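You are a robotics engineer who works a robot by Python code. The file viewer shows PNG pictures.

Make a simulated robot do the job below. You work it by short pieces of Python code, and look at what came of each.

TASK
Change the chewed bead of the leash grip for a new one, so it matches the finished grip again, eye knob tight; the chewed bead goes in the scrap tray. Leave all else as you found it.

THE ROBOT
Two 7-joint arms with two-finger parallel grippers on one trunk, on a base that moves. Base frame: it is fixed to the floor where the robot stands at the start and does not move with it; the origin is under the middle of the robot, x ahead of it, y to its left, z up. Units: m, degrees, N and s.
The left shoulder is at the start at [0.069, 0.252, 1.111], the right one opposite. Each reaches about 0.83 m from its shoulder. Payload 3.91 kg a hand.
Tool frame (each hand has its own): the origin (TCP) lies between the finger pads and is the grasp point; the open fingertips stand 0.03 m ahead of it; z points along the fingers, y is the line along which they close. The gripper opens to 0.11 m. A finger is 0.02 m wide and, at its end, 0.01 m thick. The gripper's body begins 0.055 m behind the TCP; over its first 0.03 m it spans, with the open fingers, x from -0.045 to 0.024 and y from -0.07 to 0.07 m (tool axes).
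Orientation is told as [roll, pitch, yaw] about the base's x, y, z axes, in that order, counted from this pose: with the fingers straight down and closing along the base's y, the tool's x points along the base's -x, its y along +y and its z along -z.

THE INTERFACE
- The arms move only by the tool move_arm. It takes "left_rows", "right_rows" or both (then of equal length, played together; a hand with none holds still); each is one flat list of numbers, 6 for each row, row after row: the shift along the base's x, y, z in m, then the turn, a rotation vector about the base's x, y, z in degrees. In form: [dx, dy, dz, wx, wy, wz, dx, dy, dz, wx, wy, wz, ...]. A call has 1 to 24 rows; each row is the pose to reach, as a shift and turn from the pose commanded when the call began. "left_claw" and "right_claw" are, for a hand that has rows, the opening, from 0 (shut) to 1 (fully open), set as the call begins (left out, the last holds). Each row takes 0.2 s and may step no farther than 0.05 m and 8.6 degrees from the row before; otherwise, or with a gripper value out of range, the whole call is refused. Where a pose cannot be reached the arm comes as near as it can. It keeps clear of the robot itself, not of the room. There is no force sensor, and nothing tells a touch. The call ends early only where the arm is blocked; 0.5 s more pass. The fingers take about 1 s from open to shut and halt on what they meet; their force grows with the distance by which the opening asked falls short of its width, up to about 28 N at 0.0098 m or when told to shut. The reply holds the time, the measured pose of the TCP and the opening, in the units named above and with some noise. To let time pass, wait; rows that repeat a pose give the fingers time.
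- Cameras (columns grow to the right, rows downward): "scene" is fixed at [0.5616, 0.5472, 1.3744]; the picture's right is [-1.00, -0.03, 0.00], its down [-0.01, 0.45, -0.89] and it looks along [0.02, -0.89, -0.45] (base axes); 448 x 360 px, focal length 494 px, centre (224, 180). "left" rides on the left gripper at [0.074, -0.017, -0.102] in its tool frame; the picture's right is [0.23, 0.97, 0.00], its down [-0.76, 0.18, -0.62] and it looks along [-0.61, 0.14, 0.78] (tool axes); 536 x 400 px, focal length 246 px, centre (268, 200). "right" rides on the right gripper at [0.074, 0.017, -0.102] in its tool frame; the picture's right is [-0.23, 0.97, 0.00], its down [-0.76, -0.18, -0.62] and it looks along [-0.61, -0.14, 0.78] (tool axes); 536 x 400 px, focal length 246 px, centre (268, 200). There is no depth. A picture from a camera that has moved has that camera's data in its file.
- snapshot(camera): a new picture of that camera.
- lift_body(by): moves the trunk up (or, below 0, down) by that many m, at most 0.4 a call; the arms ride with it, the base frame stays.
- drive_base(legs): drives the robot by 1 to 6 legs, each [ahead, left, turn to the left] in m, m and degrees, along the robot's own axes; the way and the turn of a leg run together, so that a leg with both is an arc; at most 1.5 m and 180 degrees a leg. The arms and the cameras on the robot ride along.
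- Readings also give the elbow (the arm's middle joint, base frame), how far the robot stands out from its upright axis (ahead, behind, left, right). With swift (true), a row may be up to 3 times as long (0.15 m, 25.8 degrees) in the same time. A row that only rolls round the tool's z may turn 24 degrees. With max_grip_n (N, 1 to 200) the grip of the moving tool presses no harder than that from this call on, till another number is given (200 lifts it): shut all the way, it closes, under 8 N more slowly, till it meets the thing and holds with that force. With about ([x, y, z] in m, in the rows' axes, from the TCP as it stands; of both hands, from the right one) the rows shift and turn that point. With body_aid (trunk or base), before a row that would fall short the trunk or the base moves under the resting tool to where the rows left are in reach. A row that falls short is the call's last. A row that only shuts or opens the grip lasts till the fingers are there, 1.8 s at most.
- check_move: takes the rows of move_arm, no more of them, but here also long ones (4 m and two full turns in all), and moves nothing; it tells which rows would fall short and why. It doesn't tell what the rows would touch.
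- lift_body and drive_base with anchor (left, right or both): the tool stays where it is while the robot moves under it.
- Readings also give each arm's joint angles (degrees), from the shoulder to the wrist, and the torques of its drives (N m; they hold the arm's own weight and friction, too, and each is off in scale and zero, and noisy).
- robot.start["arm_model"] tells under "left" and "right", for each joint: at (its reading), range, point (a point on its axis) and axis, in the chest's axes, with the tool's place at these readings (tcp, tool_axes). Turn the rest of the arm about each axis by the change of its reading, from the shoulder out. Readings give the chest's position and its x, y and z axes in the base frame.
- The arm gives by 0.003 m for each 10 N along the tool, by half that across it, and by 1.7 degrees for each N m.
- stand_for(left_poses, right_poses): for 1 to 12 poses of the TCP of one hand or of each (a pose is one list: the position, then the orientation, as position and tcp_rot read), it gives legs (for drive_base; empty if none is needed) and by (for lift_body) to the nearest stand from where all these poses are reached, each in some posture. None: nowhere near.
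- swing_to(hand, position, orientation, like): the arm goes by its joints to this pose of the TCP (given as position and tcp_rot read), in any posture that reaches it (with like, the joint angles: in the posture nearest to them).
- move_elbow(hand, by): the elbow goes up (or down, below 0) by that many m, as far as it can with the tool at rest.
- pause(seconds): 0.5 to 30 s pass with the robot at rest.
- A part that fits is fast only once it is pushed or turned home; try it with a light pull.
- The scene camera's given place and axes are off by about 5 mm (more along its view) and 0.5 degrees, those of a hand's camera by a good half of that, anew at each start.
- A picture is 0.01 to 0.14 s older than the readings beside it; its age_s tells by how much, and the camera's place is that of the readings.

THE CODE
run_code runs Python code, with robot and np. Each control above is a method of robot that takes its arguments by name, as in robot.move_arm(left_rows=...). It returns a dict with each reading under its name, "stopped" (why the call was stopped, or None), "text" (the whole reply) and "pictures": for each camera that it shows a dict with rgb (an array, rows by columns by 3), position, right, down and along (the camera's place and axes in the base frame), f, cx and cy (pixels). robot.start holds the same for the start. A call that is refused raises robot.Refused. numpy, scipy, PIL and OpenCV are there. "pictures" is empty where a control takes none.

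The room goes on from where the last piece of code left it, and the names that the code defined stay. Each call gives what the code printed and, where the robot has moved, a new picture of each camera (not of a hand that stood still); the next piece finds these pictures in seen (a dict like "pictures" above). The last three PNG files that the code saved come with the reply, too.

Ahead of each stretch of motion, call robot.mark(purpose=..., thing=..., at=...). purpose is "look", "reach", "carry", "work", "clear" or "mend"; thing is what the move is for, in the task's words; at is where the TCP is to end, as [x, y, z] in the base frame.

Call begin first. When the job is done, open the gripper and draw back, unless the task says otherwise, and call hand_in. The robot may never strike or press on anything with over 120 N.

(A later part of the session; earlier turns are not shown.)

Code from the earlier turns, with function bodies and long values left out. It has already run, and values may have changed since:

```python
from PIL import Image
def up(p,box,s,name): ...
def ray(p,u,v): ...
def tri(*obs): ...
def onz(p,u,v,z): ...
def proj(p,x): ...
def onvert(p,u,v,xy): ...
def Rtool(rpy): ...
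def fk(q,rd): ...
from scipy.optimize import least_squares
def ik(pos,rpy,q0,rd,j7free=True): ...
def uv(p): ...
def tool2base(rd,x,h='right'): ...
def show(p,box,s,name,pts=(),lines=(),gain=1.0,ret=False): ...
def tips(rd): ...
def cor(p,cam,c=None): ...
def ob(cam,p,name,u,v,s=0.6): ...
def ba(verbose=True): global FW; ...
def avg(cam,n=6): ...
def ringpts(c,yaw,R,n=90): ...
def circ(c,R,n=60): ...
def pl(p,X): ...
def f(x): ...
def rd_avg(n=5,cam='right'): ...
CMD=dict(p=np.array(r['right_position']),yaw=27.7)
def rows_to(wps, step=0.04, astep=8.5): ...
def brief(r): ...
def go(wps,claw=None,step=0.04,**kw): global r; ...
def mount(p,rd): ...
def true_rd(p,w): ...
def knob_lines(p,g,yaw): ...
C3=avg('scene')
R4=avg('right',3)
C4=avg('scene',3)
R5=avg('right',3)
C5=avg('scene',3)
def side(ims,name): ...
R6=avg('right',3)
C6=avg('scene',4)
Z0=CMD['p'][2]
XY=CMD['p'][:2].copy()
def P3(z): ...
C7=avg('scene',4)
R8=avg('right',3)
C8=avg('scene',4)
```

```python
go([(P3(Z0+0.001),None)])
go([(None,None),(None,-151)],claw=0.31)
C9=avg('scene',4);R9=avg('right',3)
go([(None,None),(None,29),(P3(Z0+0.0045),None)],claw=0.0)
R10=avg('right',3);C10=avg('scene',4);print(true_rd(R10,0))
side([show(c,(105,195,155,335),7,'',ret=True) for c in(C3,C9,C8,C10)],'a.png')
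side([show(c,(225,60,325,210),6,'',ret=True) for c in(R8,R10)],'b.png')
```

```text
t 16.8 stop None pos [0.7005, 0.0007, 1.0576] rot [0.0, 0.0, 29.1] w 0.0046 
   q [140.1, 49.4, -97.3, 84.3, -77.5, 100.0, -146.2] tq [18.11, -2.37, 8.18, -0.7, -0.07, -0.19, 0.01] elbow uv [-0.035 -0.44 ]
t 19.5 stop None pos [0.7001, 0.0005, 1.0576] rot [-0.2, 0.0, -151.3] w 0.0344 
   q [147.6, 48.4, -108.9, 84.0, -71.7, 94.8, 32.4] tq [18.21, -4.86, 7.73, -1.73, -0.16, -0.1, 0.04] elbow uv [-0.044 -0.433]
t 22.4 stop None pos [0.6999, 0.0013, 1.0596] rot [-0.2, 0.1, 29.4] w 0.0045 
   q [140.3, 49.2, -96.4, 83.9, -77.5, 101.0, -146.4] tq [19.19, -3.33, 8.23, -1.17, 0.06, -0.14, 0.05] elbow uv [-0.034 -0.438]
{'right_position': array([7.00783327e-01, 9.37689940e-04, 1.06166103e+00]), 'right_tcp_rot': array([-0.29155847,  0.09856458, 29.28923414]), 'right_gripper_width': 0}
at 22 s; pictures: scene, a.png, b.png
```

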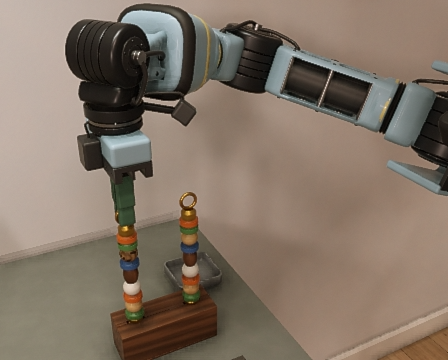

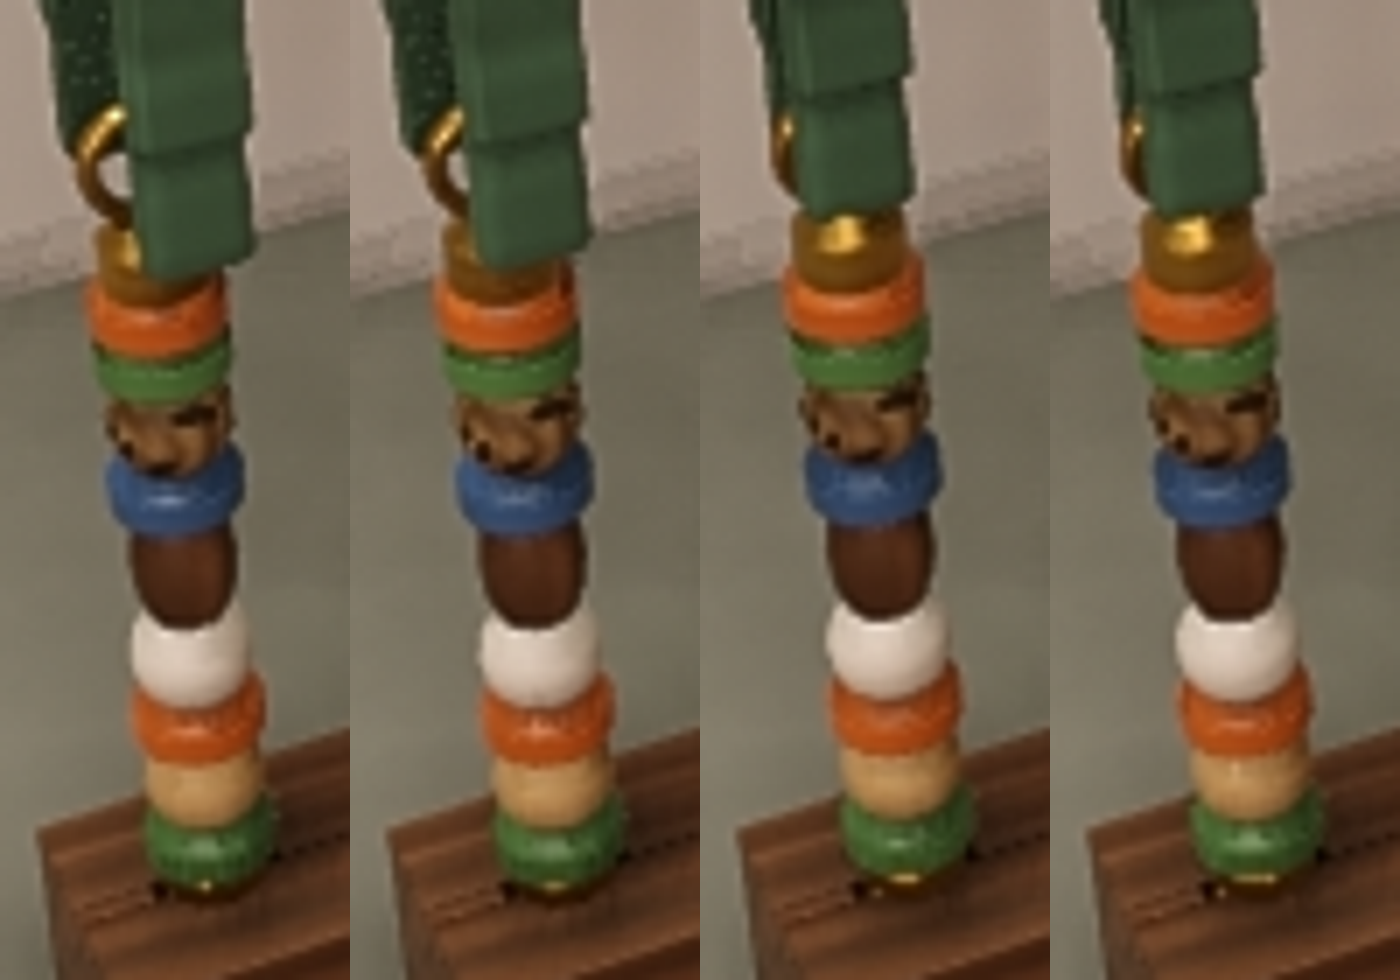

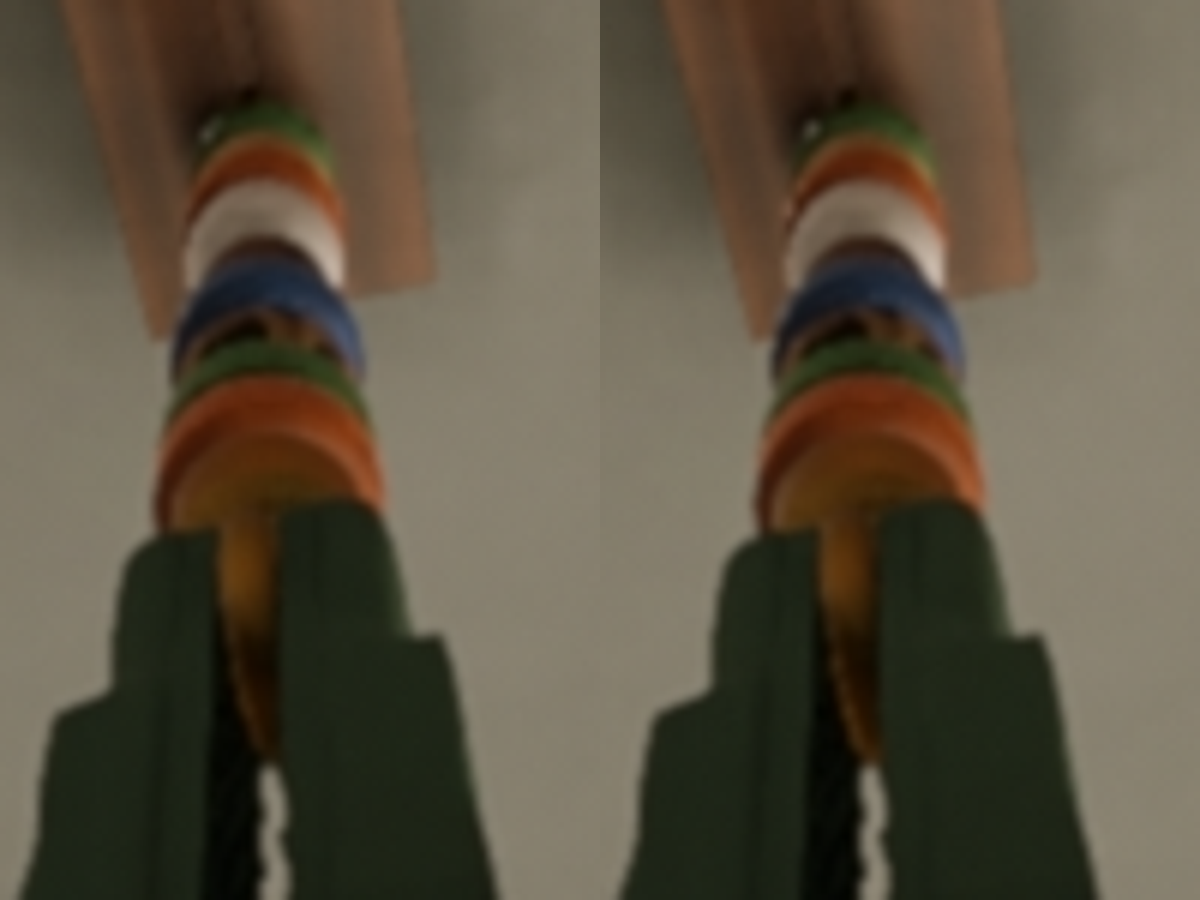

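```python
import cv2
from scipy.ndimage import map_coordinates, gaussian_filter
def reg(a,b,box,sig=0.5):
    A=gaussian_filter(np.asarray(a['rgb'],float),(sig,sig,0));B=gaussian_filter(np.asarray(b['rgb'],float),(sig,sig,0))
    yy,xx=np.mgrid[box[1]:box[3],box[0]:box[2]]
    T=A[box[1]:box[3],box[0]:box[2]]
    def f(x):
        W=np.stack([map_coordinates(B[...,c],[yy+x[1],xx+x[0]],order=3) for c in range(3)],-1)
        return (W*x[2]-T).ravel()
    return least_squares(f,[0.01,0.01,1.],diff_step=None,x_scale=[1,1,.1]).x[:2].round(2)
for n,c in[('C7',C7),('C9',C9)]: print(n,'ring',reg(C3,c,(114,212,120,224)),'beads',reg(C3,c,(118,262,144,312)))
for n,c in[('C4',C4),('C6',C6),('C8',C8),('C10',C10)]: print(n,'beads',reg(C3,c,(118,262,144,312)),'finger',reg(C4,c,(118,205,140,222)),'block',reg(C3,c,(150,310,222,345)))
```

```text
C7 ring [-0.35 -0.02] beads [-0.17  0.06]
C9 ring [-0.3  -0.34] beads [-0.16 -0.03]
C4 beads [-0.03  0.18] finger [-0.  0.] block [ 0.04 -0.02]
C6 beads [-0.14  0.08] finger [-0.83 -0.18] block [ 0.11 -0.05]
C8 beads [-0.38 -1.37] finger [-0.83 -2.4 ] block [ 0.11 -0.05]
C10 beads [-0.43 -1.06] finger [-0.88 -2.41] block [ 0.12 -0.05]
at 22 s; pictures: none, as the robot has not moved
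```

```python
def stroke(zg):
    global Ca,Ra,Cb,Rb
    go([(P3(zg),None)])
    go([(None,None),(None,-151)],claw=0.31)
    Ca=avg('scene',4);Ra=avg('right',3)
    go([(None,None),(None,29),(P3(zg+0.0035),None)],claw=0.0)
    Rb=avg('right',3);Cb=avg('scene',4)
    print('open: ring',reg(C3,Ca,(114,212,120,224)),'beads',reg(C3,Ca,(118,262,144,312)))
    print('pull: beads',reg(C3,Cb,(118,262,144,312)),'finger',reg(C4,Cb,(118,205,140,222)),'block',reg(C3,Cb,(150,310,222,345)))
    side([show(c,(105,195,155,335),7,'',ret=True) for c in(C3,Ca,C10,Cb)],'a.png')
    side([show(c,(225,60,325,210),6,'',ret=True) for c in(R10,Rb)],'b.png')
stroke(Z0+0.0015)
```

```text
t 23.3 stop None pos [0.699, -0.0008, 1.0581] rot [0.1, -0.1, 29.0] w 0.0045 
   q [140.0, 49.6, -96.4, 84.3, -77.6, 100.5, -146.2] tq [16.37, -2.64, 7.34, -0.6, -0.11, -0.09, -0.06] elbow uv [-0.036 -0.441]
t 26.1 stop None pos [0.7003, 0.0004, 1.057] rot [0.0, 0.0, -151.0] w 0.0346 
   q [146.9, 48.6, -107.8, 84.3, -72.5, 95.2, 32.6] tq [17.61, -4.74, 8.13, -1.62, -0.14, 0.05, 0.0] elbow uv [-0.043 -0.437]
t 29.0 stop None pos [0.7003, 0.0008, 1.0596] rot [0.2, 0.1, 28.9] w 0.0045 
   q [141.0, 49.4, -97.6, 83.8, -76.8, 100.2, -146.4] tq [19.5, -3.97, 8.18, -1.66, -0.02, 0.0, 0.05] elbow uv [-0.034 -0.44 ]
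open: ring [-0.4  -0.61] beads [-0.18  0.09]
pull: beads [-0.34 -1.4 ] finger [-1.11 -2.95] block [ 0.11 -0.06]
at 29 s; pictures: scene, a.png, b.png
```

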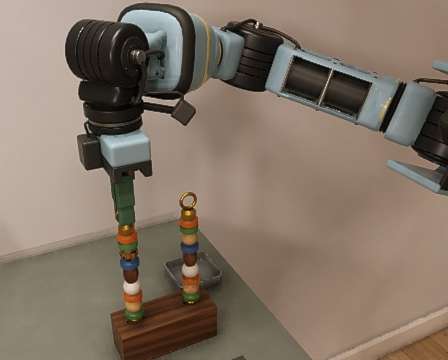

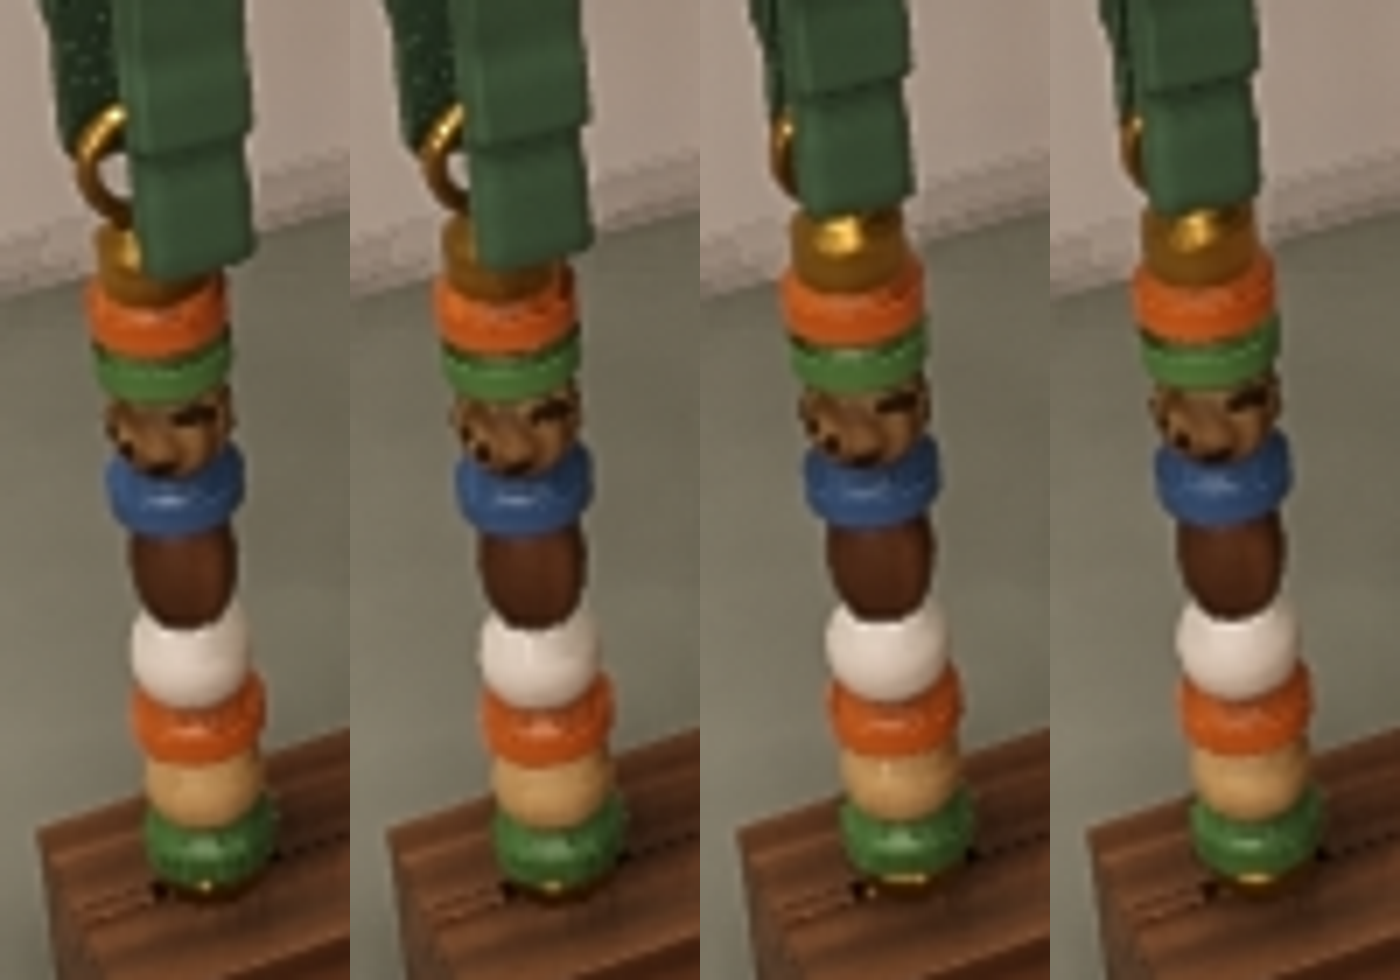

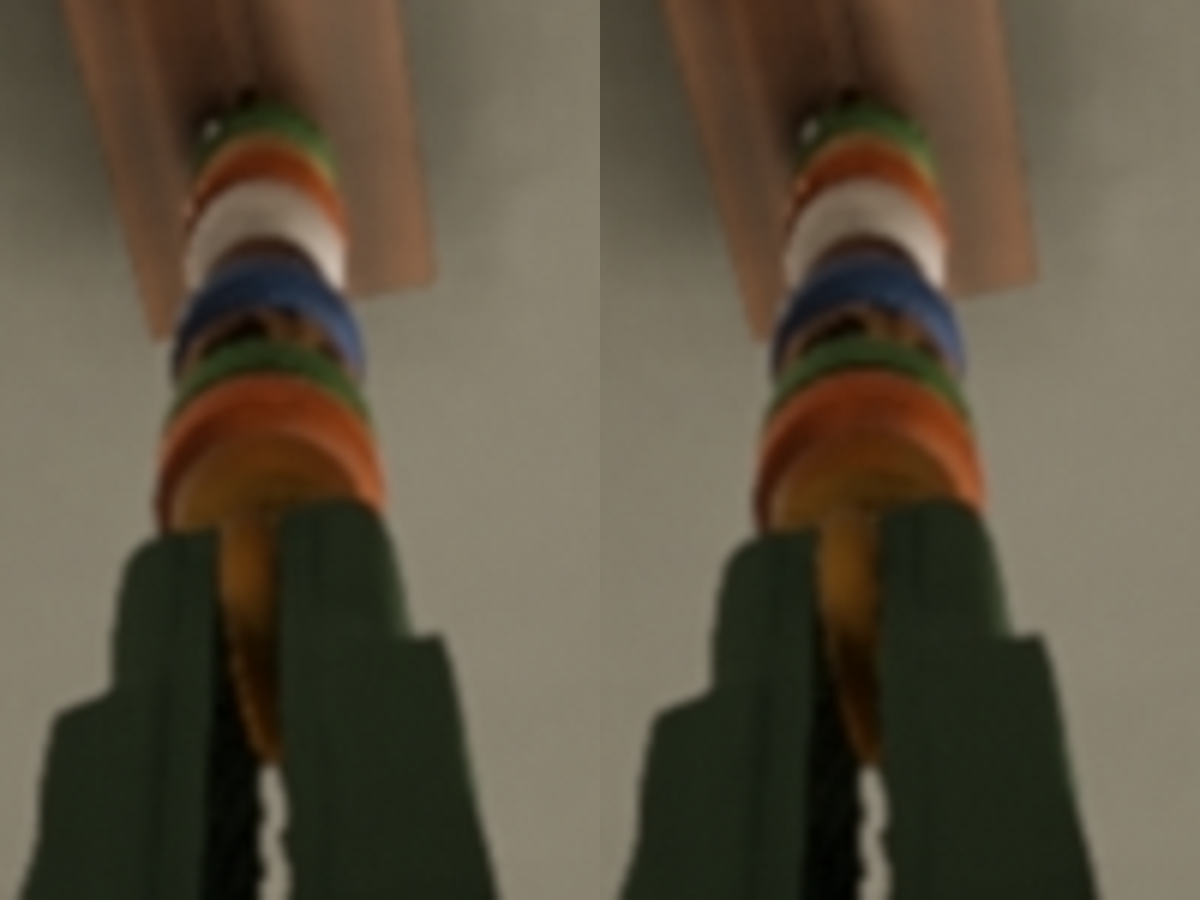

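```python
stroke(Z0+0.002)
```

```text
t 29.5 stop None pos [0.7018, -0.0006, 1.0582] rot [0.1, 0.1, 28.8] w 0.0045 
   q [140.7, 49.5, -97.6, 84.0, -77.0, 100.0, -146.2] tq [17.41, -3.45, 7.46, -1.04, -0.14, -0.09, -0.01] elbow uv [-0.038 -0.437]
t 32.8 stop None pos [0.7001, -0.001, 1.0597] rot [-0.3, 0.0, -150.8] w 0.0346 
   q [147.4, 48.5, -108.7, 84.2, -72.0, 94.8, 32.1] tq [17.93, -5.44, 8.27, -2.05, -0.06, -0.03, -0.06] elbow uv [-0.043 -0.436]
t 35.6 stop None pos [0.6998, -0.0006, 1.0616] rot [0.1, 0.0, 29.2] w 0.0046 
   q [138.3, 49.7, -94.5, 84.1, -78.5, 101.2, -146.4] tq [19.53, -4.02, 7.63, -0.66, -0.17, -0.01, -0.03] elbow uv [-0.036 -0.442]
open: ring [-0.45 -1.14] beads [-0.21  0.03]
pull: beads [-0.11 -1.41] finger [-0.85 -3.8 ] block [ 0.11 -0.06]
at 36 s; pictures: scene, a.png, b.png
```

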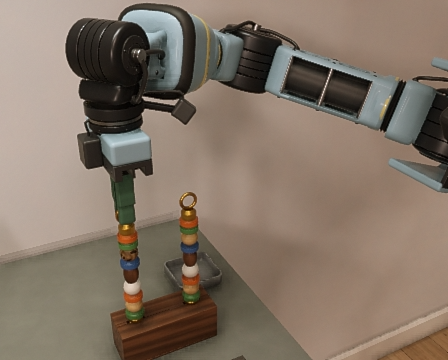

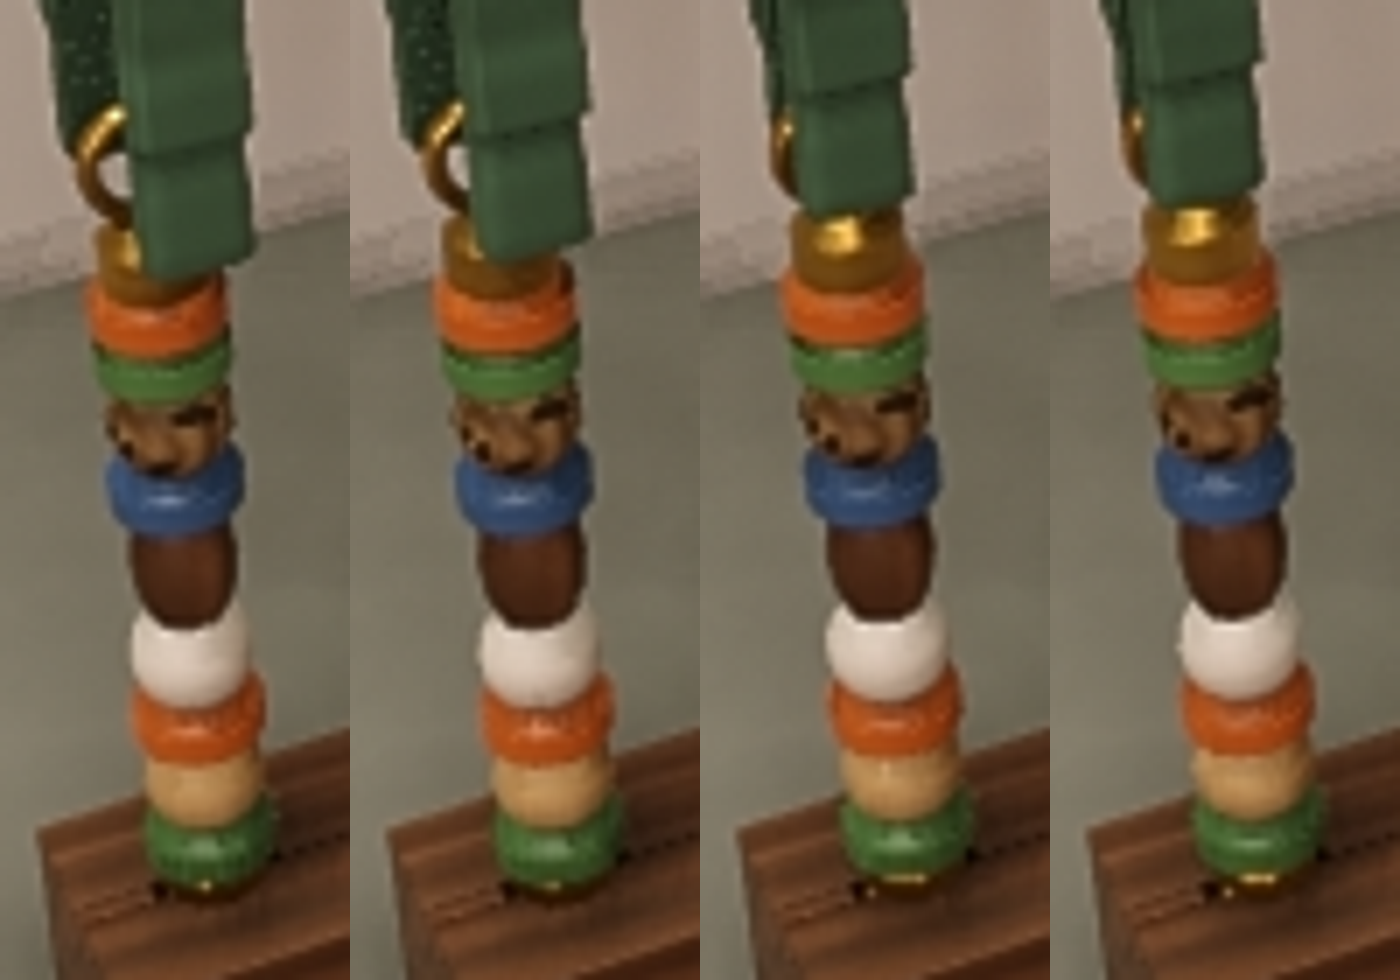

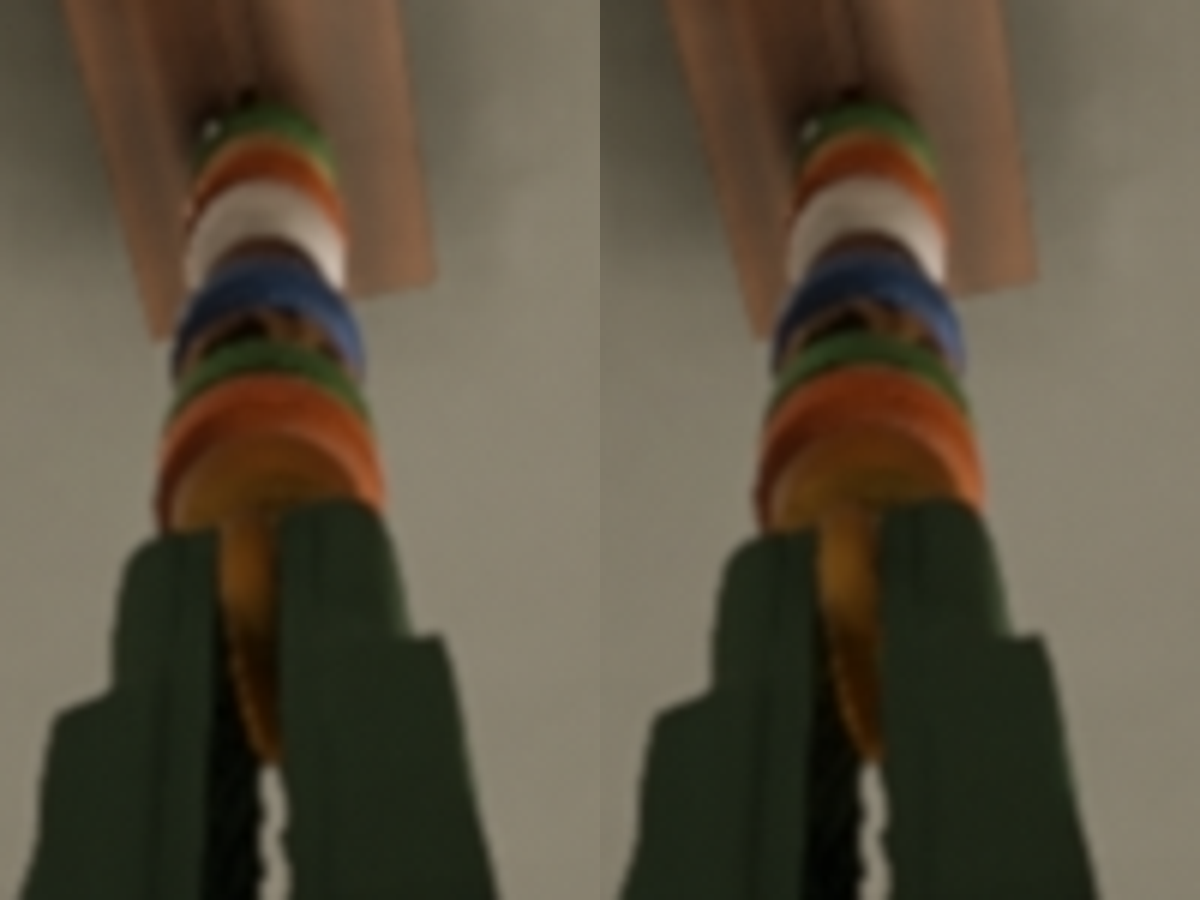

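```python
stroke(Z0+0.0025)
```

```text
t 36.0 stop None pos [0.7002, -0.0003, 1.0606] rot [0.1, 0.0, 29.2] w 0.0046 
   q [138.1, 49.8, -94.6, 84.3, -78.7, 101.0, -146.2] tq [18.95, -2.32, 8.32, -0.71, -0.02, -0.01, -0.01] elbow uv [-0.035 -0.439]
t 38.7 stop None pos [0.7, 0.0, 1.0602] rot [-0.2, -0.1, -151.0] w 0.0344 
   q [147.8, 48.4, -108.8, 84.0, -71.7, 95.0, 32.3] tq [17.37, -4.59, 8.0, -1.89, -0.11, 0.02, -0.02] elbow uv [-0.041 -0.435]
t 41.6 stop None pos [0.6992, -0.0001, 1.062] rot [-0.1, -0.2, 29.2] w 0.0043 
   q [140.8, 49.5, -96.9, 84.2, -77.2, 100.6, -146.3] tq [19.25, -3.9, 8.6, -1.31, -0.15, -0.08, 0.02] elbow uv [-0.038 -0.441]
open: ring [-0.38 -1.43] beads [-0.08 -0.07]
pull: beads [-0.06 -1.24] finger [-0.61 -3.63] block [ 0.1  -0.05]
at 42 s; pictures: scene, a.png, b.png
```

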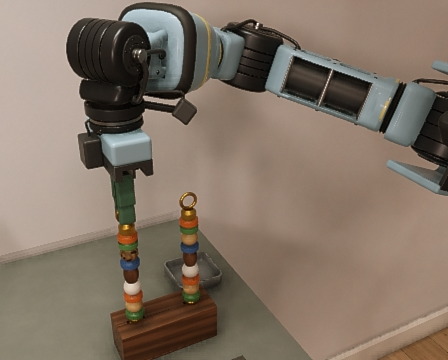

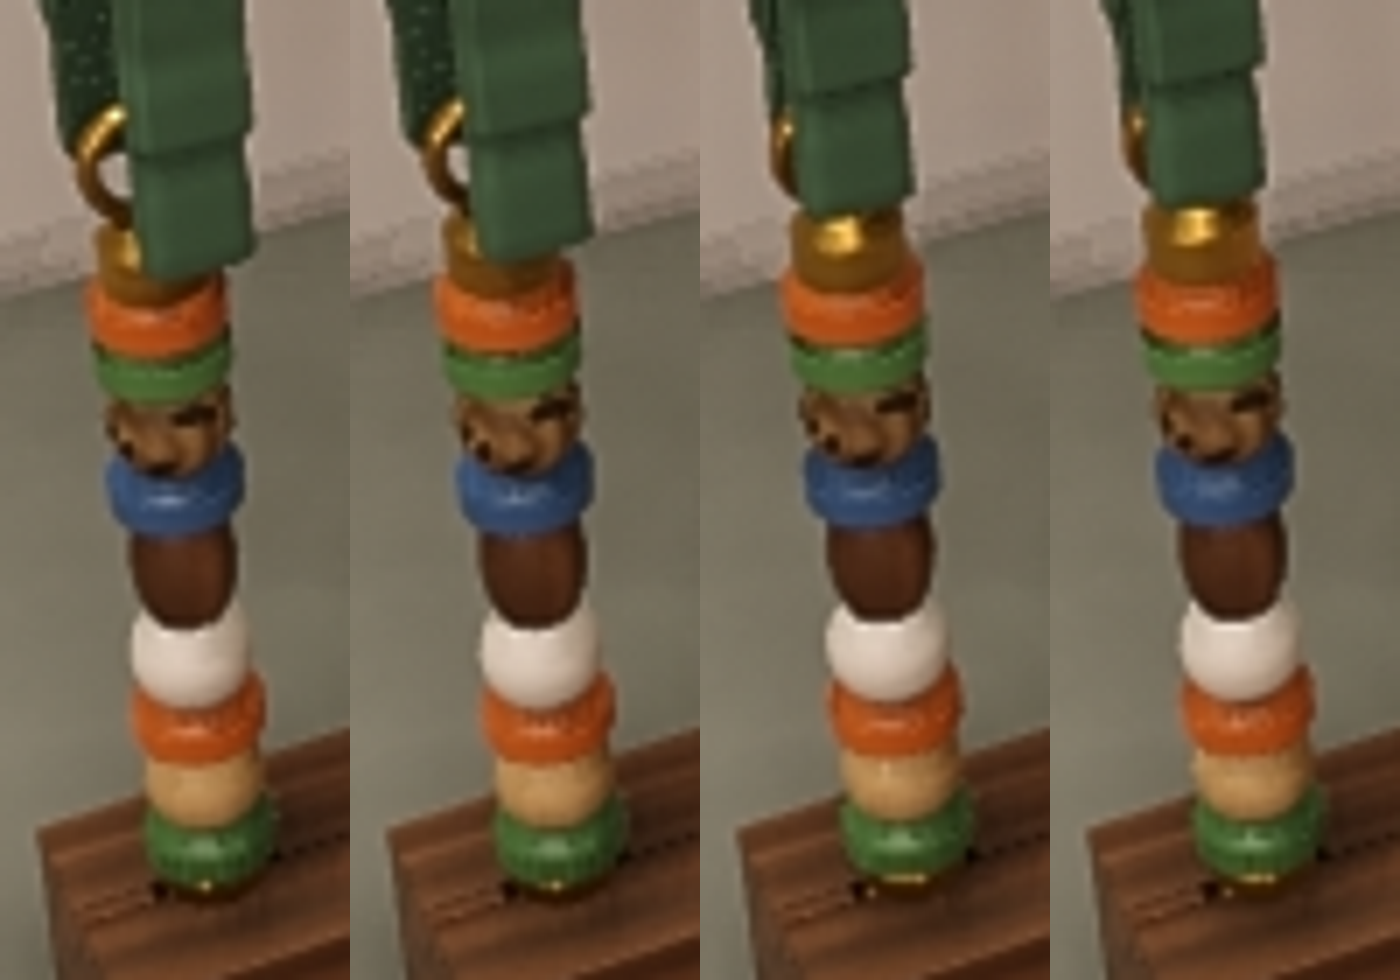

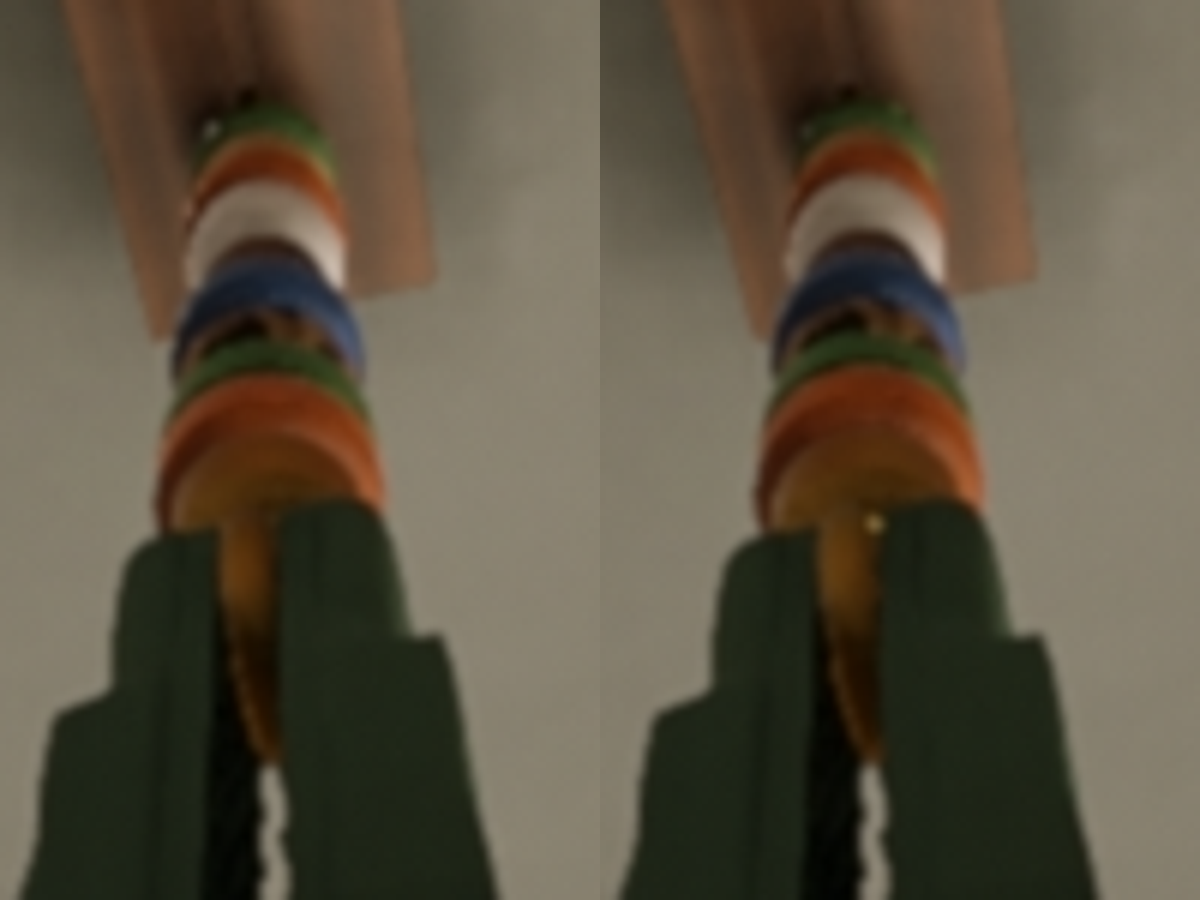

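```python
stroke(Z0+0.003)
```

```text
t 42.0 stop None pos [0.6997, 0.0001, 1.0585] rot [-0.1, -0.2, 29.1] w 0.0043 
   q [140.6, 49.6, -96.9, 84.4, -77.4, 100.3, -146.2] tq [18.8, -2.97, 8.15, -1.39, -0.05, 0.07, 0.02] elbow uv [-0.035 -0.442]
t 44.7 stop None pos [0.7, 0.0002, 1.0587] rot [-0.2, -0.1, -151.1] w 0.0346 
   q [147.8, 48.4, -108.5, 83.9, -71.7, 95.1, 32.3] tq [17.33, -4.82, 8.08, -2.04, -0.07, 0.03, -0.07] elbow uv [-0.038 -0.434]
t 47.5 stop None pos [0.7015, -0.0001, 1.0613] rot [0.0, 0.0, 29.1] w 0.0044 
   q [141.4, 49.3, -97.2, 83.8, -76.8, 100.9, -146.4] tq [19.1, -4.26, 8.08, -0.99, 0.0, 0.04, -0.03] elbow uv [-0.036 -0.439]
open: ring [-0.47 -1.8 ] beads [-0.13 -0.03]
pull: beads [-0.25 -1.13] finger [-0.7  -4.23] block [ 0.11 -0.05]
at 48 s; pictures: scene, a.png, b.png
```

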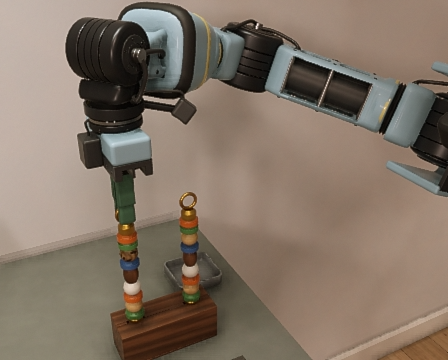

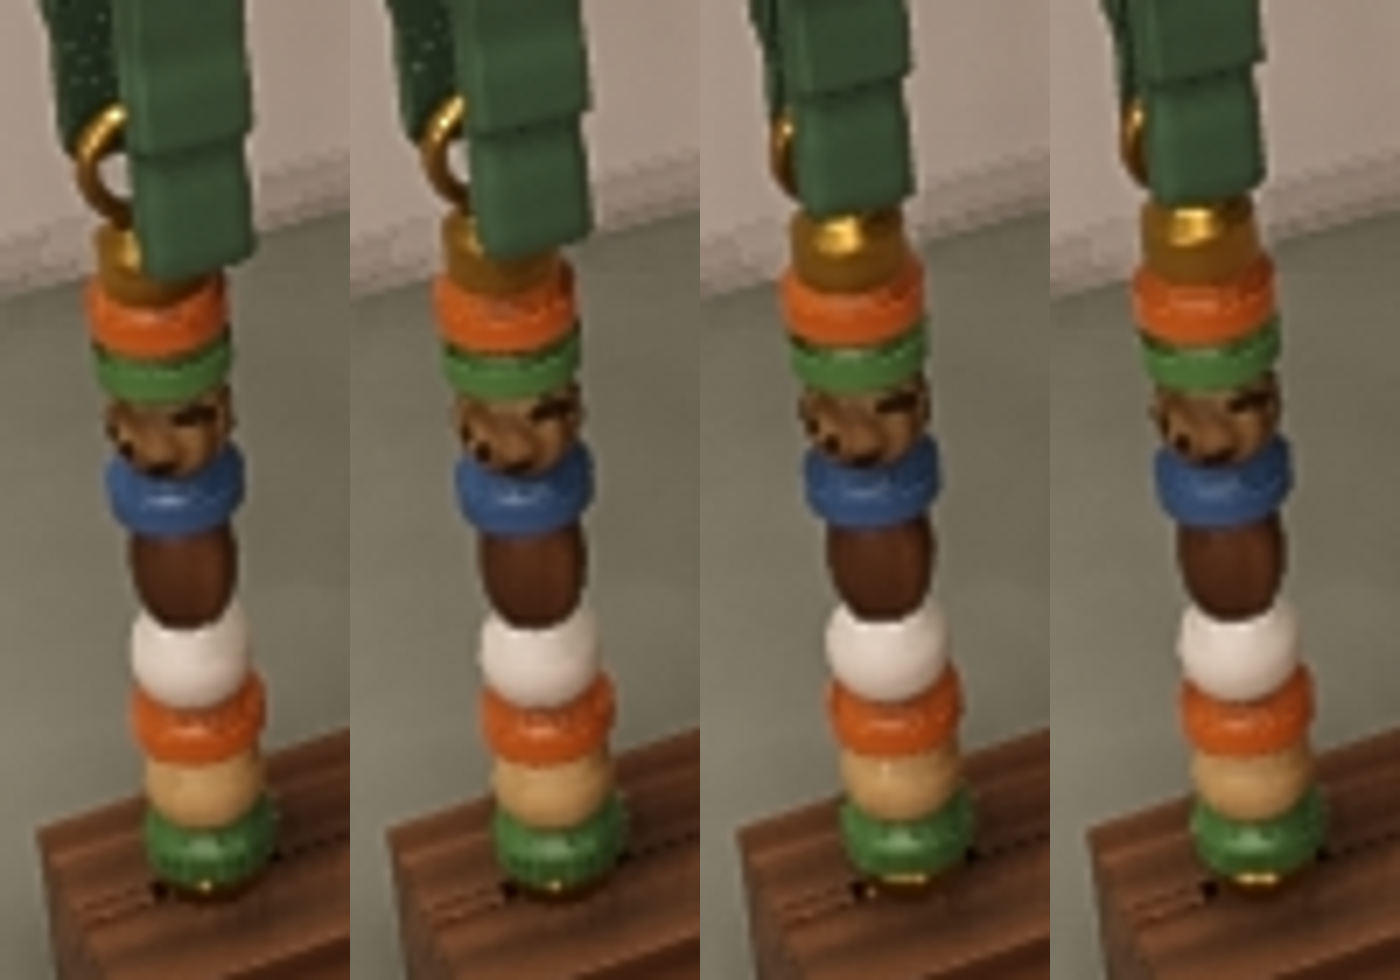

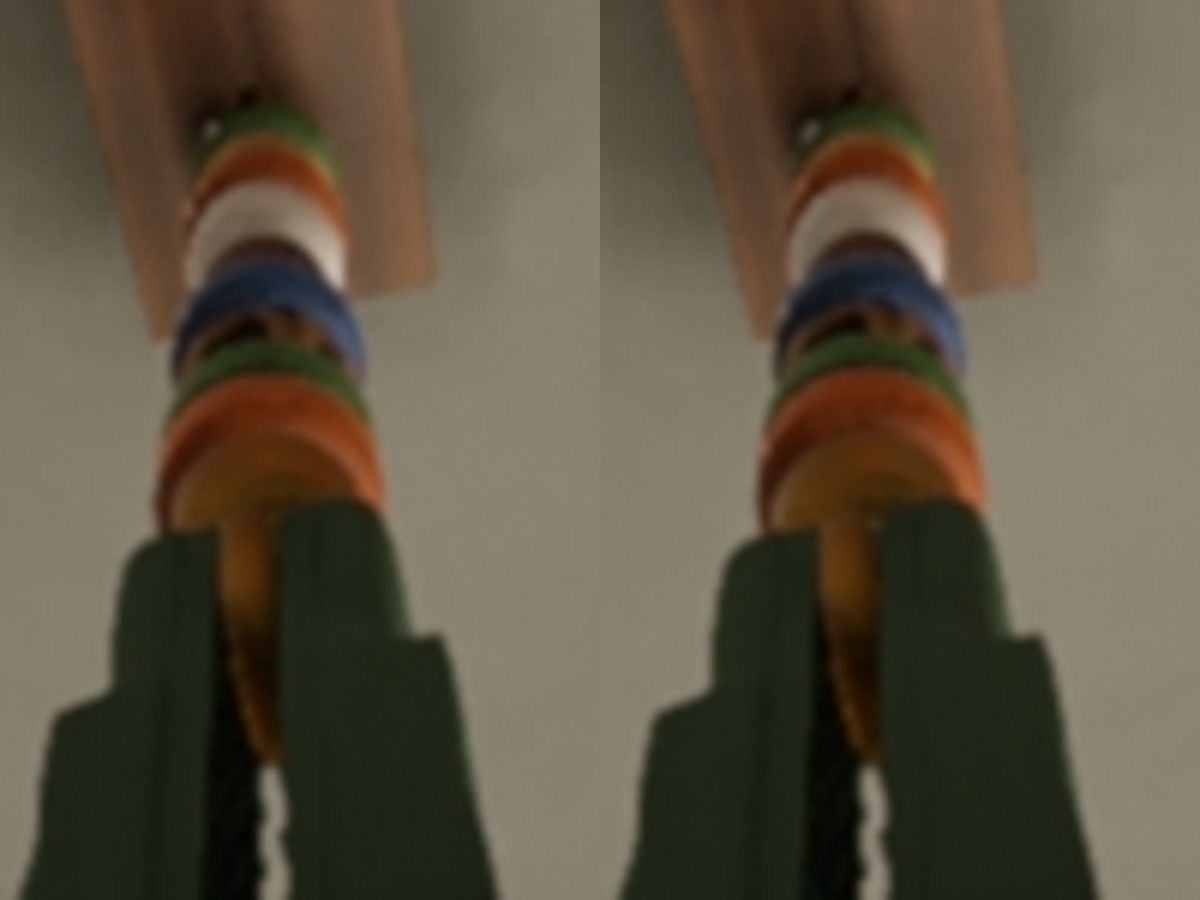

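```python
stroke(Z0+0.0035)
```

```text
t 48.0 stop None pos [0.7002, 0.0001, 1.0599] rot [0.0, 0.0, 29.1] w 0.0044 
   q [141.2, 49.4, -97.2, 84.0, -77.0, 100.6, -146.2] tq [18.62, -3.12, 7.7, -1.73, -0.07, -0.06, 0.11] elbow uv [-0.035 -0.438]
t 50.7 stop None pos [0.701, 0.0003, 1.061] rot [0.0, 0.1, -151.3] w 0.0344 
   q [147.4, 48.5, -107.5, 84.0, -72.4, 95.7, 32.6] tq [18.22, -4.69, 7.92, -2.64, -0.11, -0.04, -0.07] elbow uv [-0.039 -0.437]
t 53.6 stop None pos [0.6993, 0.0003, 1.0634] rot [0.0, 0.1, 29.1] w 0.0045 
   q [138.3, 49.6, -94.5, 84.1, -78.5, 101.4, -146.0] tq [19.4, -3.85, 8.31, -1.78, -0.05, -0.02, -0.04] elbow uv [-0.034 -0.44 ]
open: ring [-0.54 -2.15] beads [-0.19  0.07]
pull: beads [ 0.1  -0.71] finger [-0.24 -4.24] block [ 0.11 -0.05]
at 54 s; pictures: scene, a.png, b.png
```

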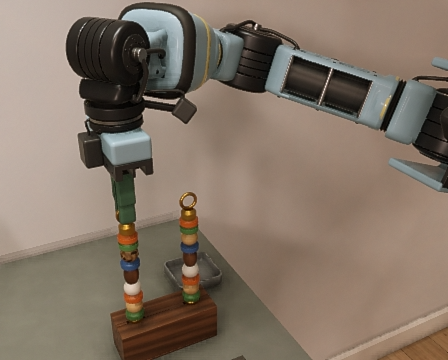

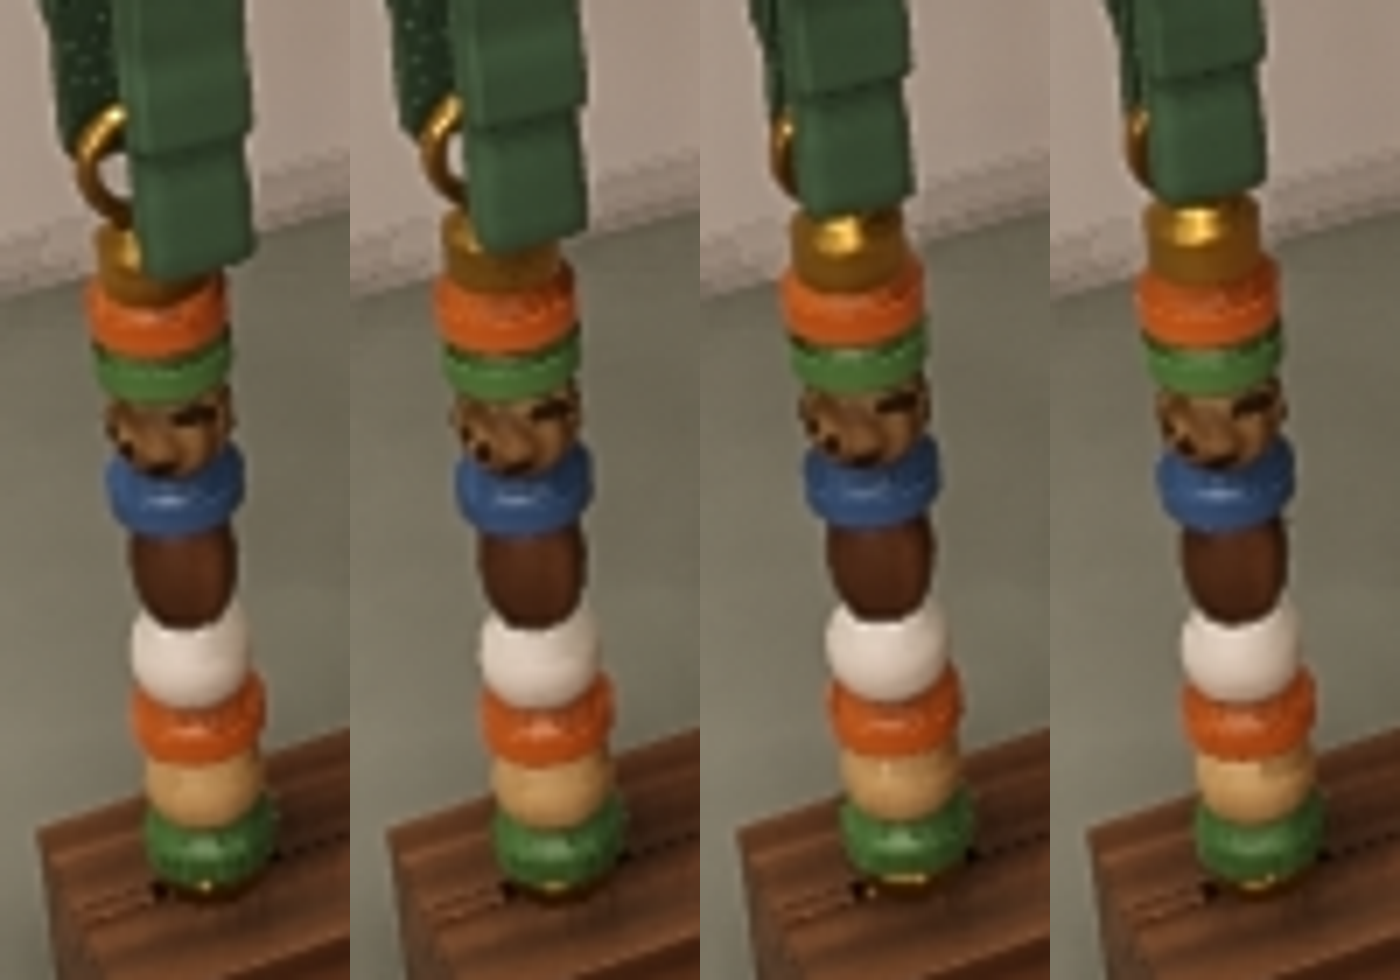

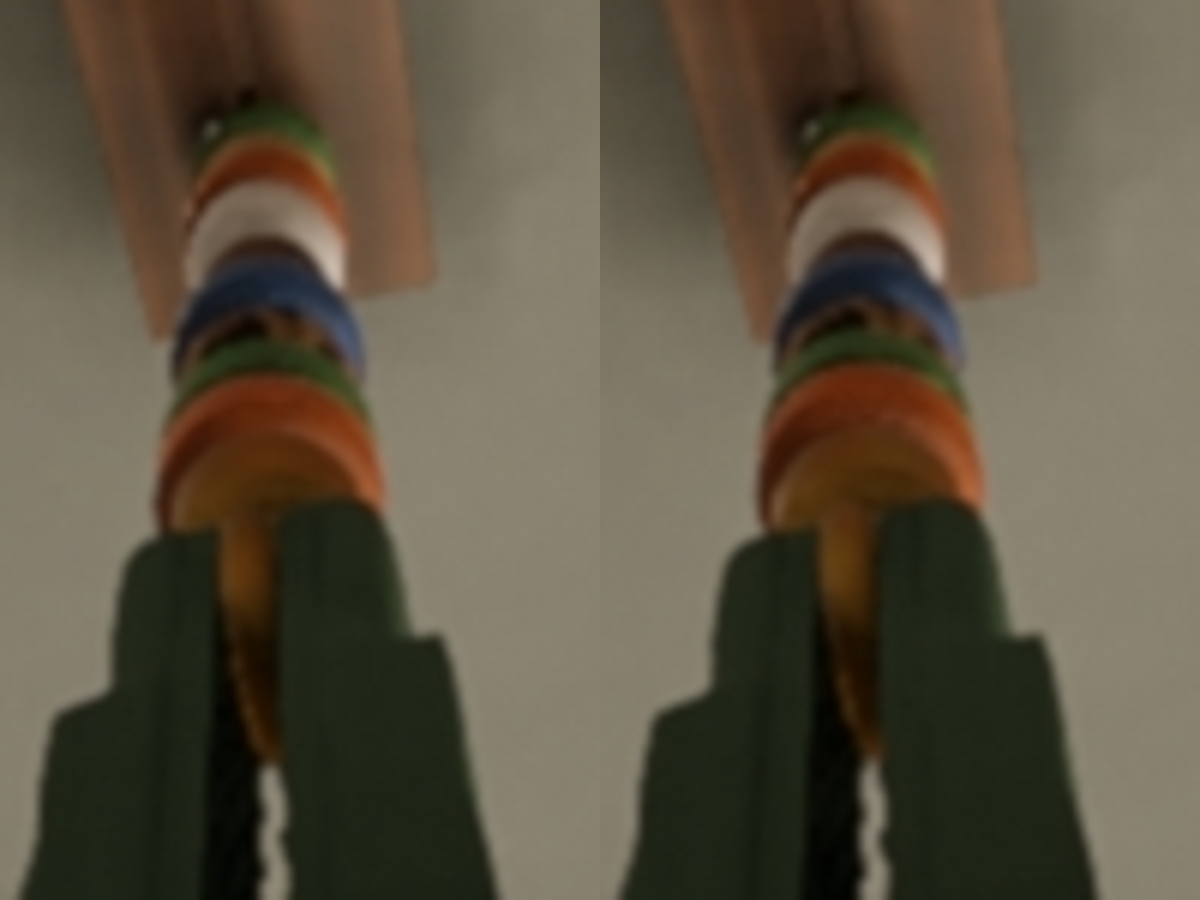

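```python
stroke(Z0+0.004)
```

```text
t 54.2 stop None pos [0.7004, -0.0003, 1.0618] rot [0.2, 0.1, 29.0] w 0.0045 
   q [138.1, 49.5, -94.5, 83.8, -78.5, 101.3, -146.2] tq [16.62, -3.49, 7.06, -0.95, -0.13, -0.14, 0.08] elbow uv [-0.032 -0.441]
t 56.9 stop None pos [0.7014, -0.0005, 1.0614] rot [-0.2, 0.0, -151.2] w 0.0343 
   q [146.6, 48.7, -106.9, 84.0, -72.6, 95.8, 32.6] tq [18.0, -4.29, 7.98, -1.12, -0.17, -0.11, 0.0] elbow uv [-0.042 -0.437]
t 59.8 stop None pos [0.6999, -0.0012, 1.0649] rot [0.2, 0.0, 29.0] w 0.0046 
   q [140.1, 49.3, -95.7, 83.6, -77.6, 101.4, -146.4] tq [18.37, -3.36, 8.29, -1.51, 0.07, 0.06, -0.01] elbow uv [-0.034 -0.437]
open: ring [-0.57 -2.43] beads [-0.21  0.03]
pull: beads [-0.16  0.04] finger [-1.06 -5.27] block [ 0.1  -0.05]
at 60 s; pictures: scene, a.png, b.png
```

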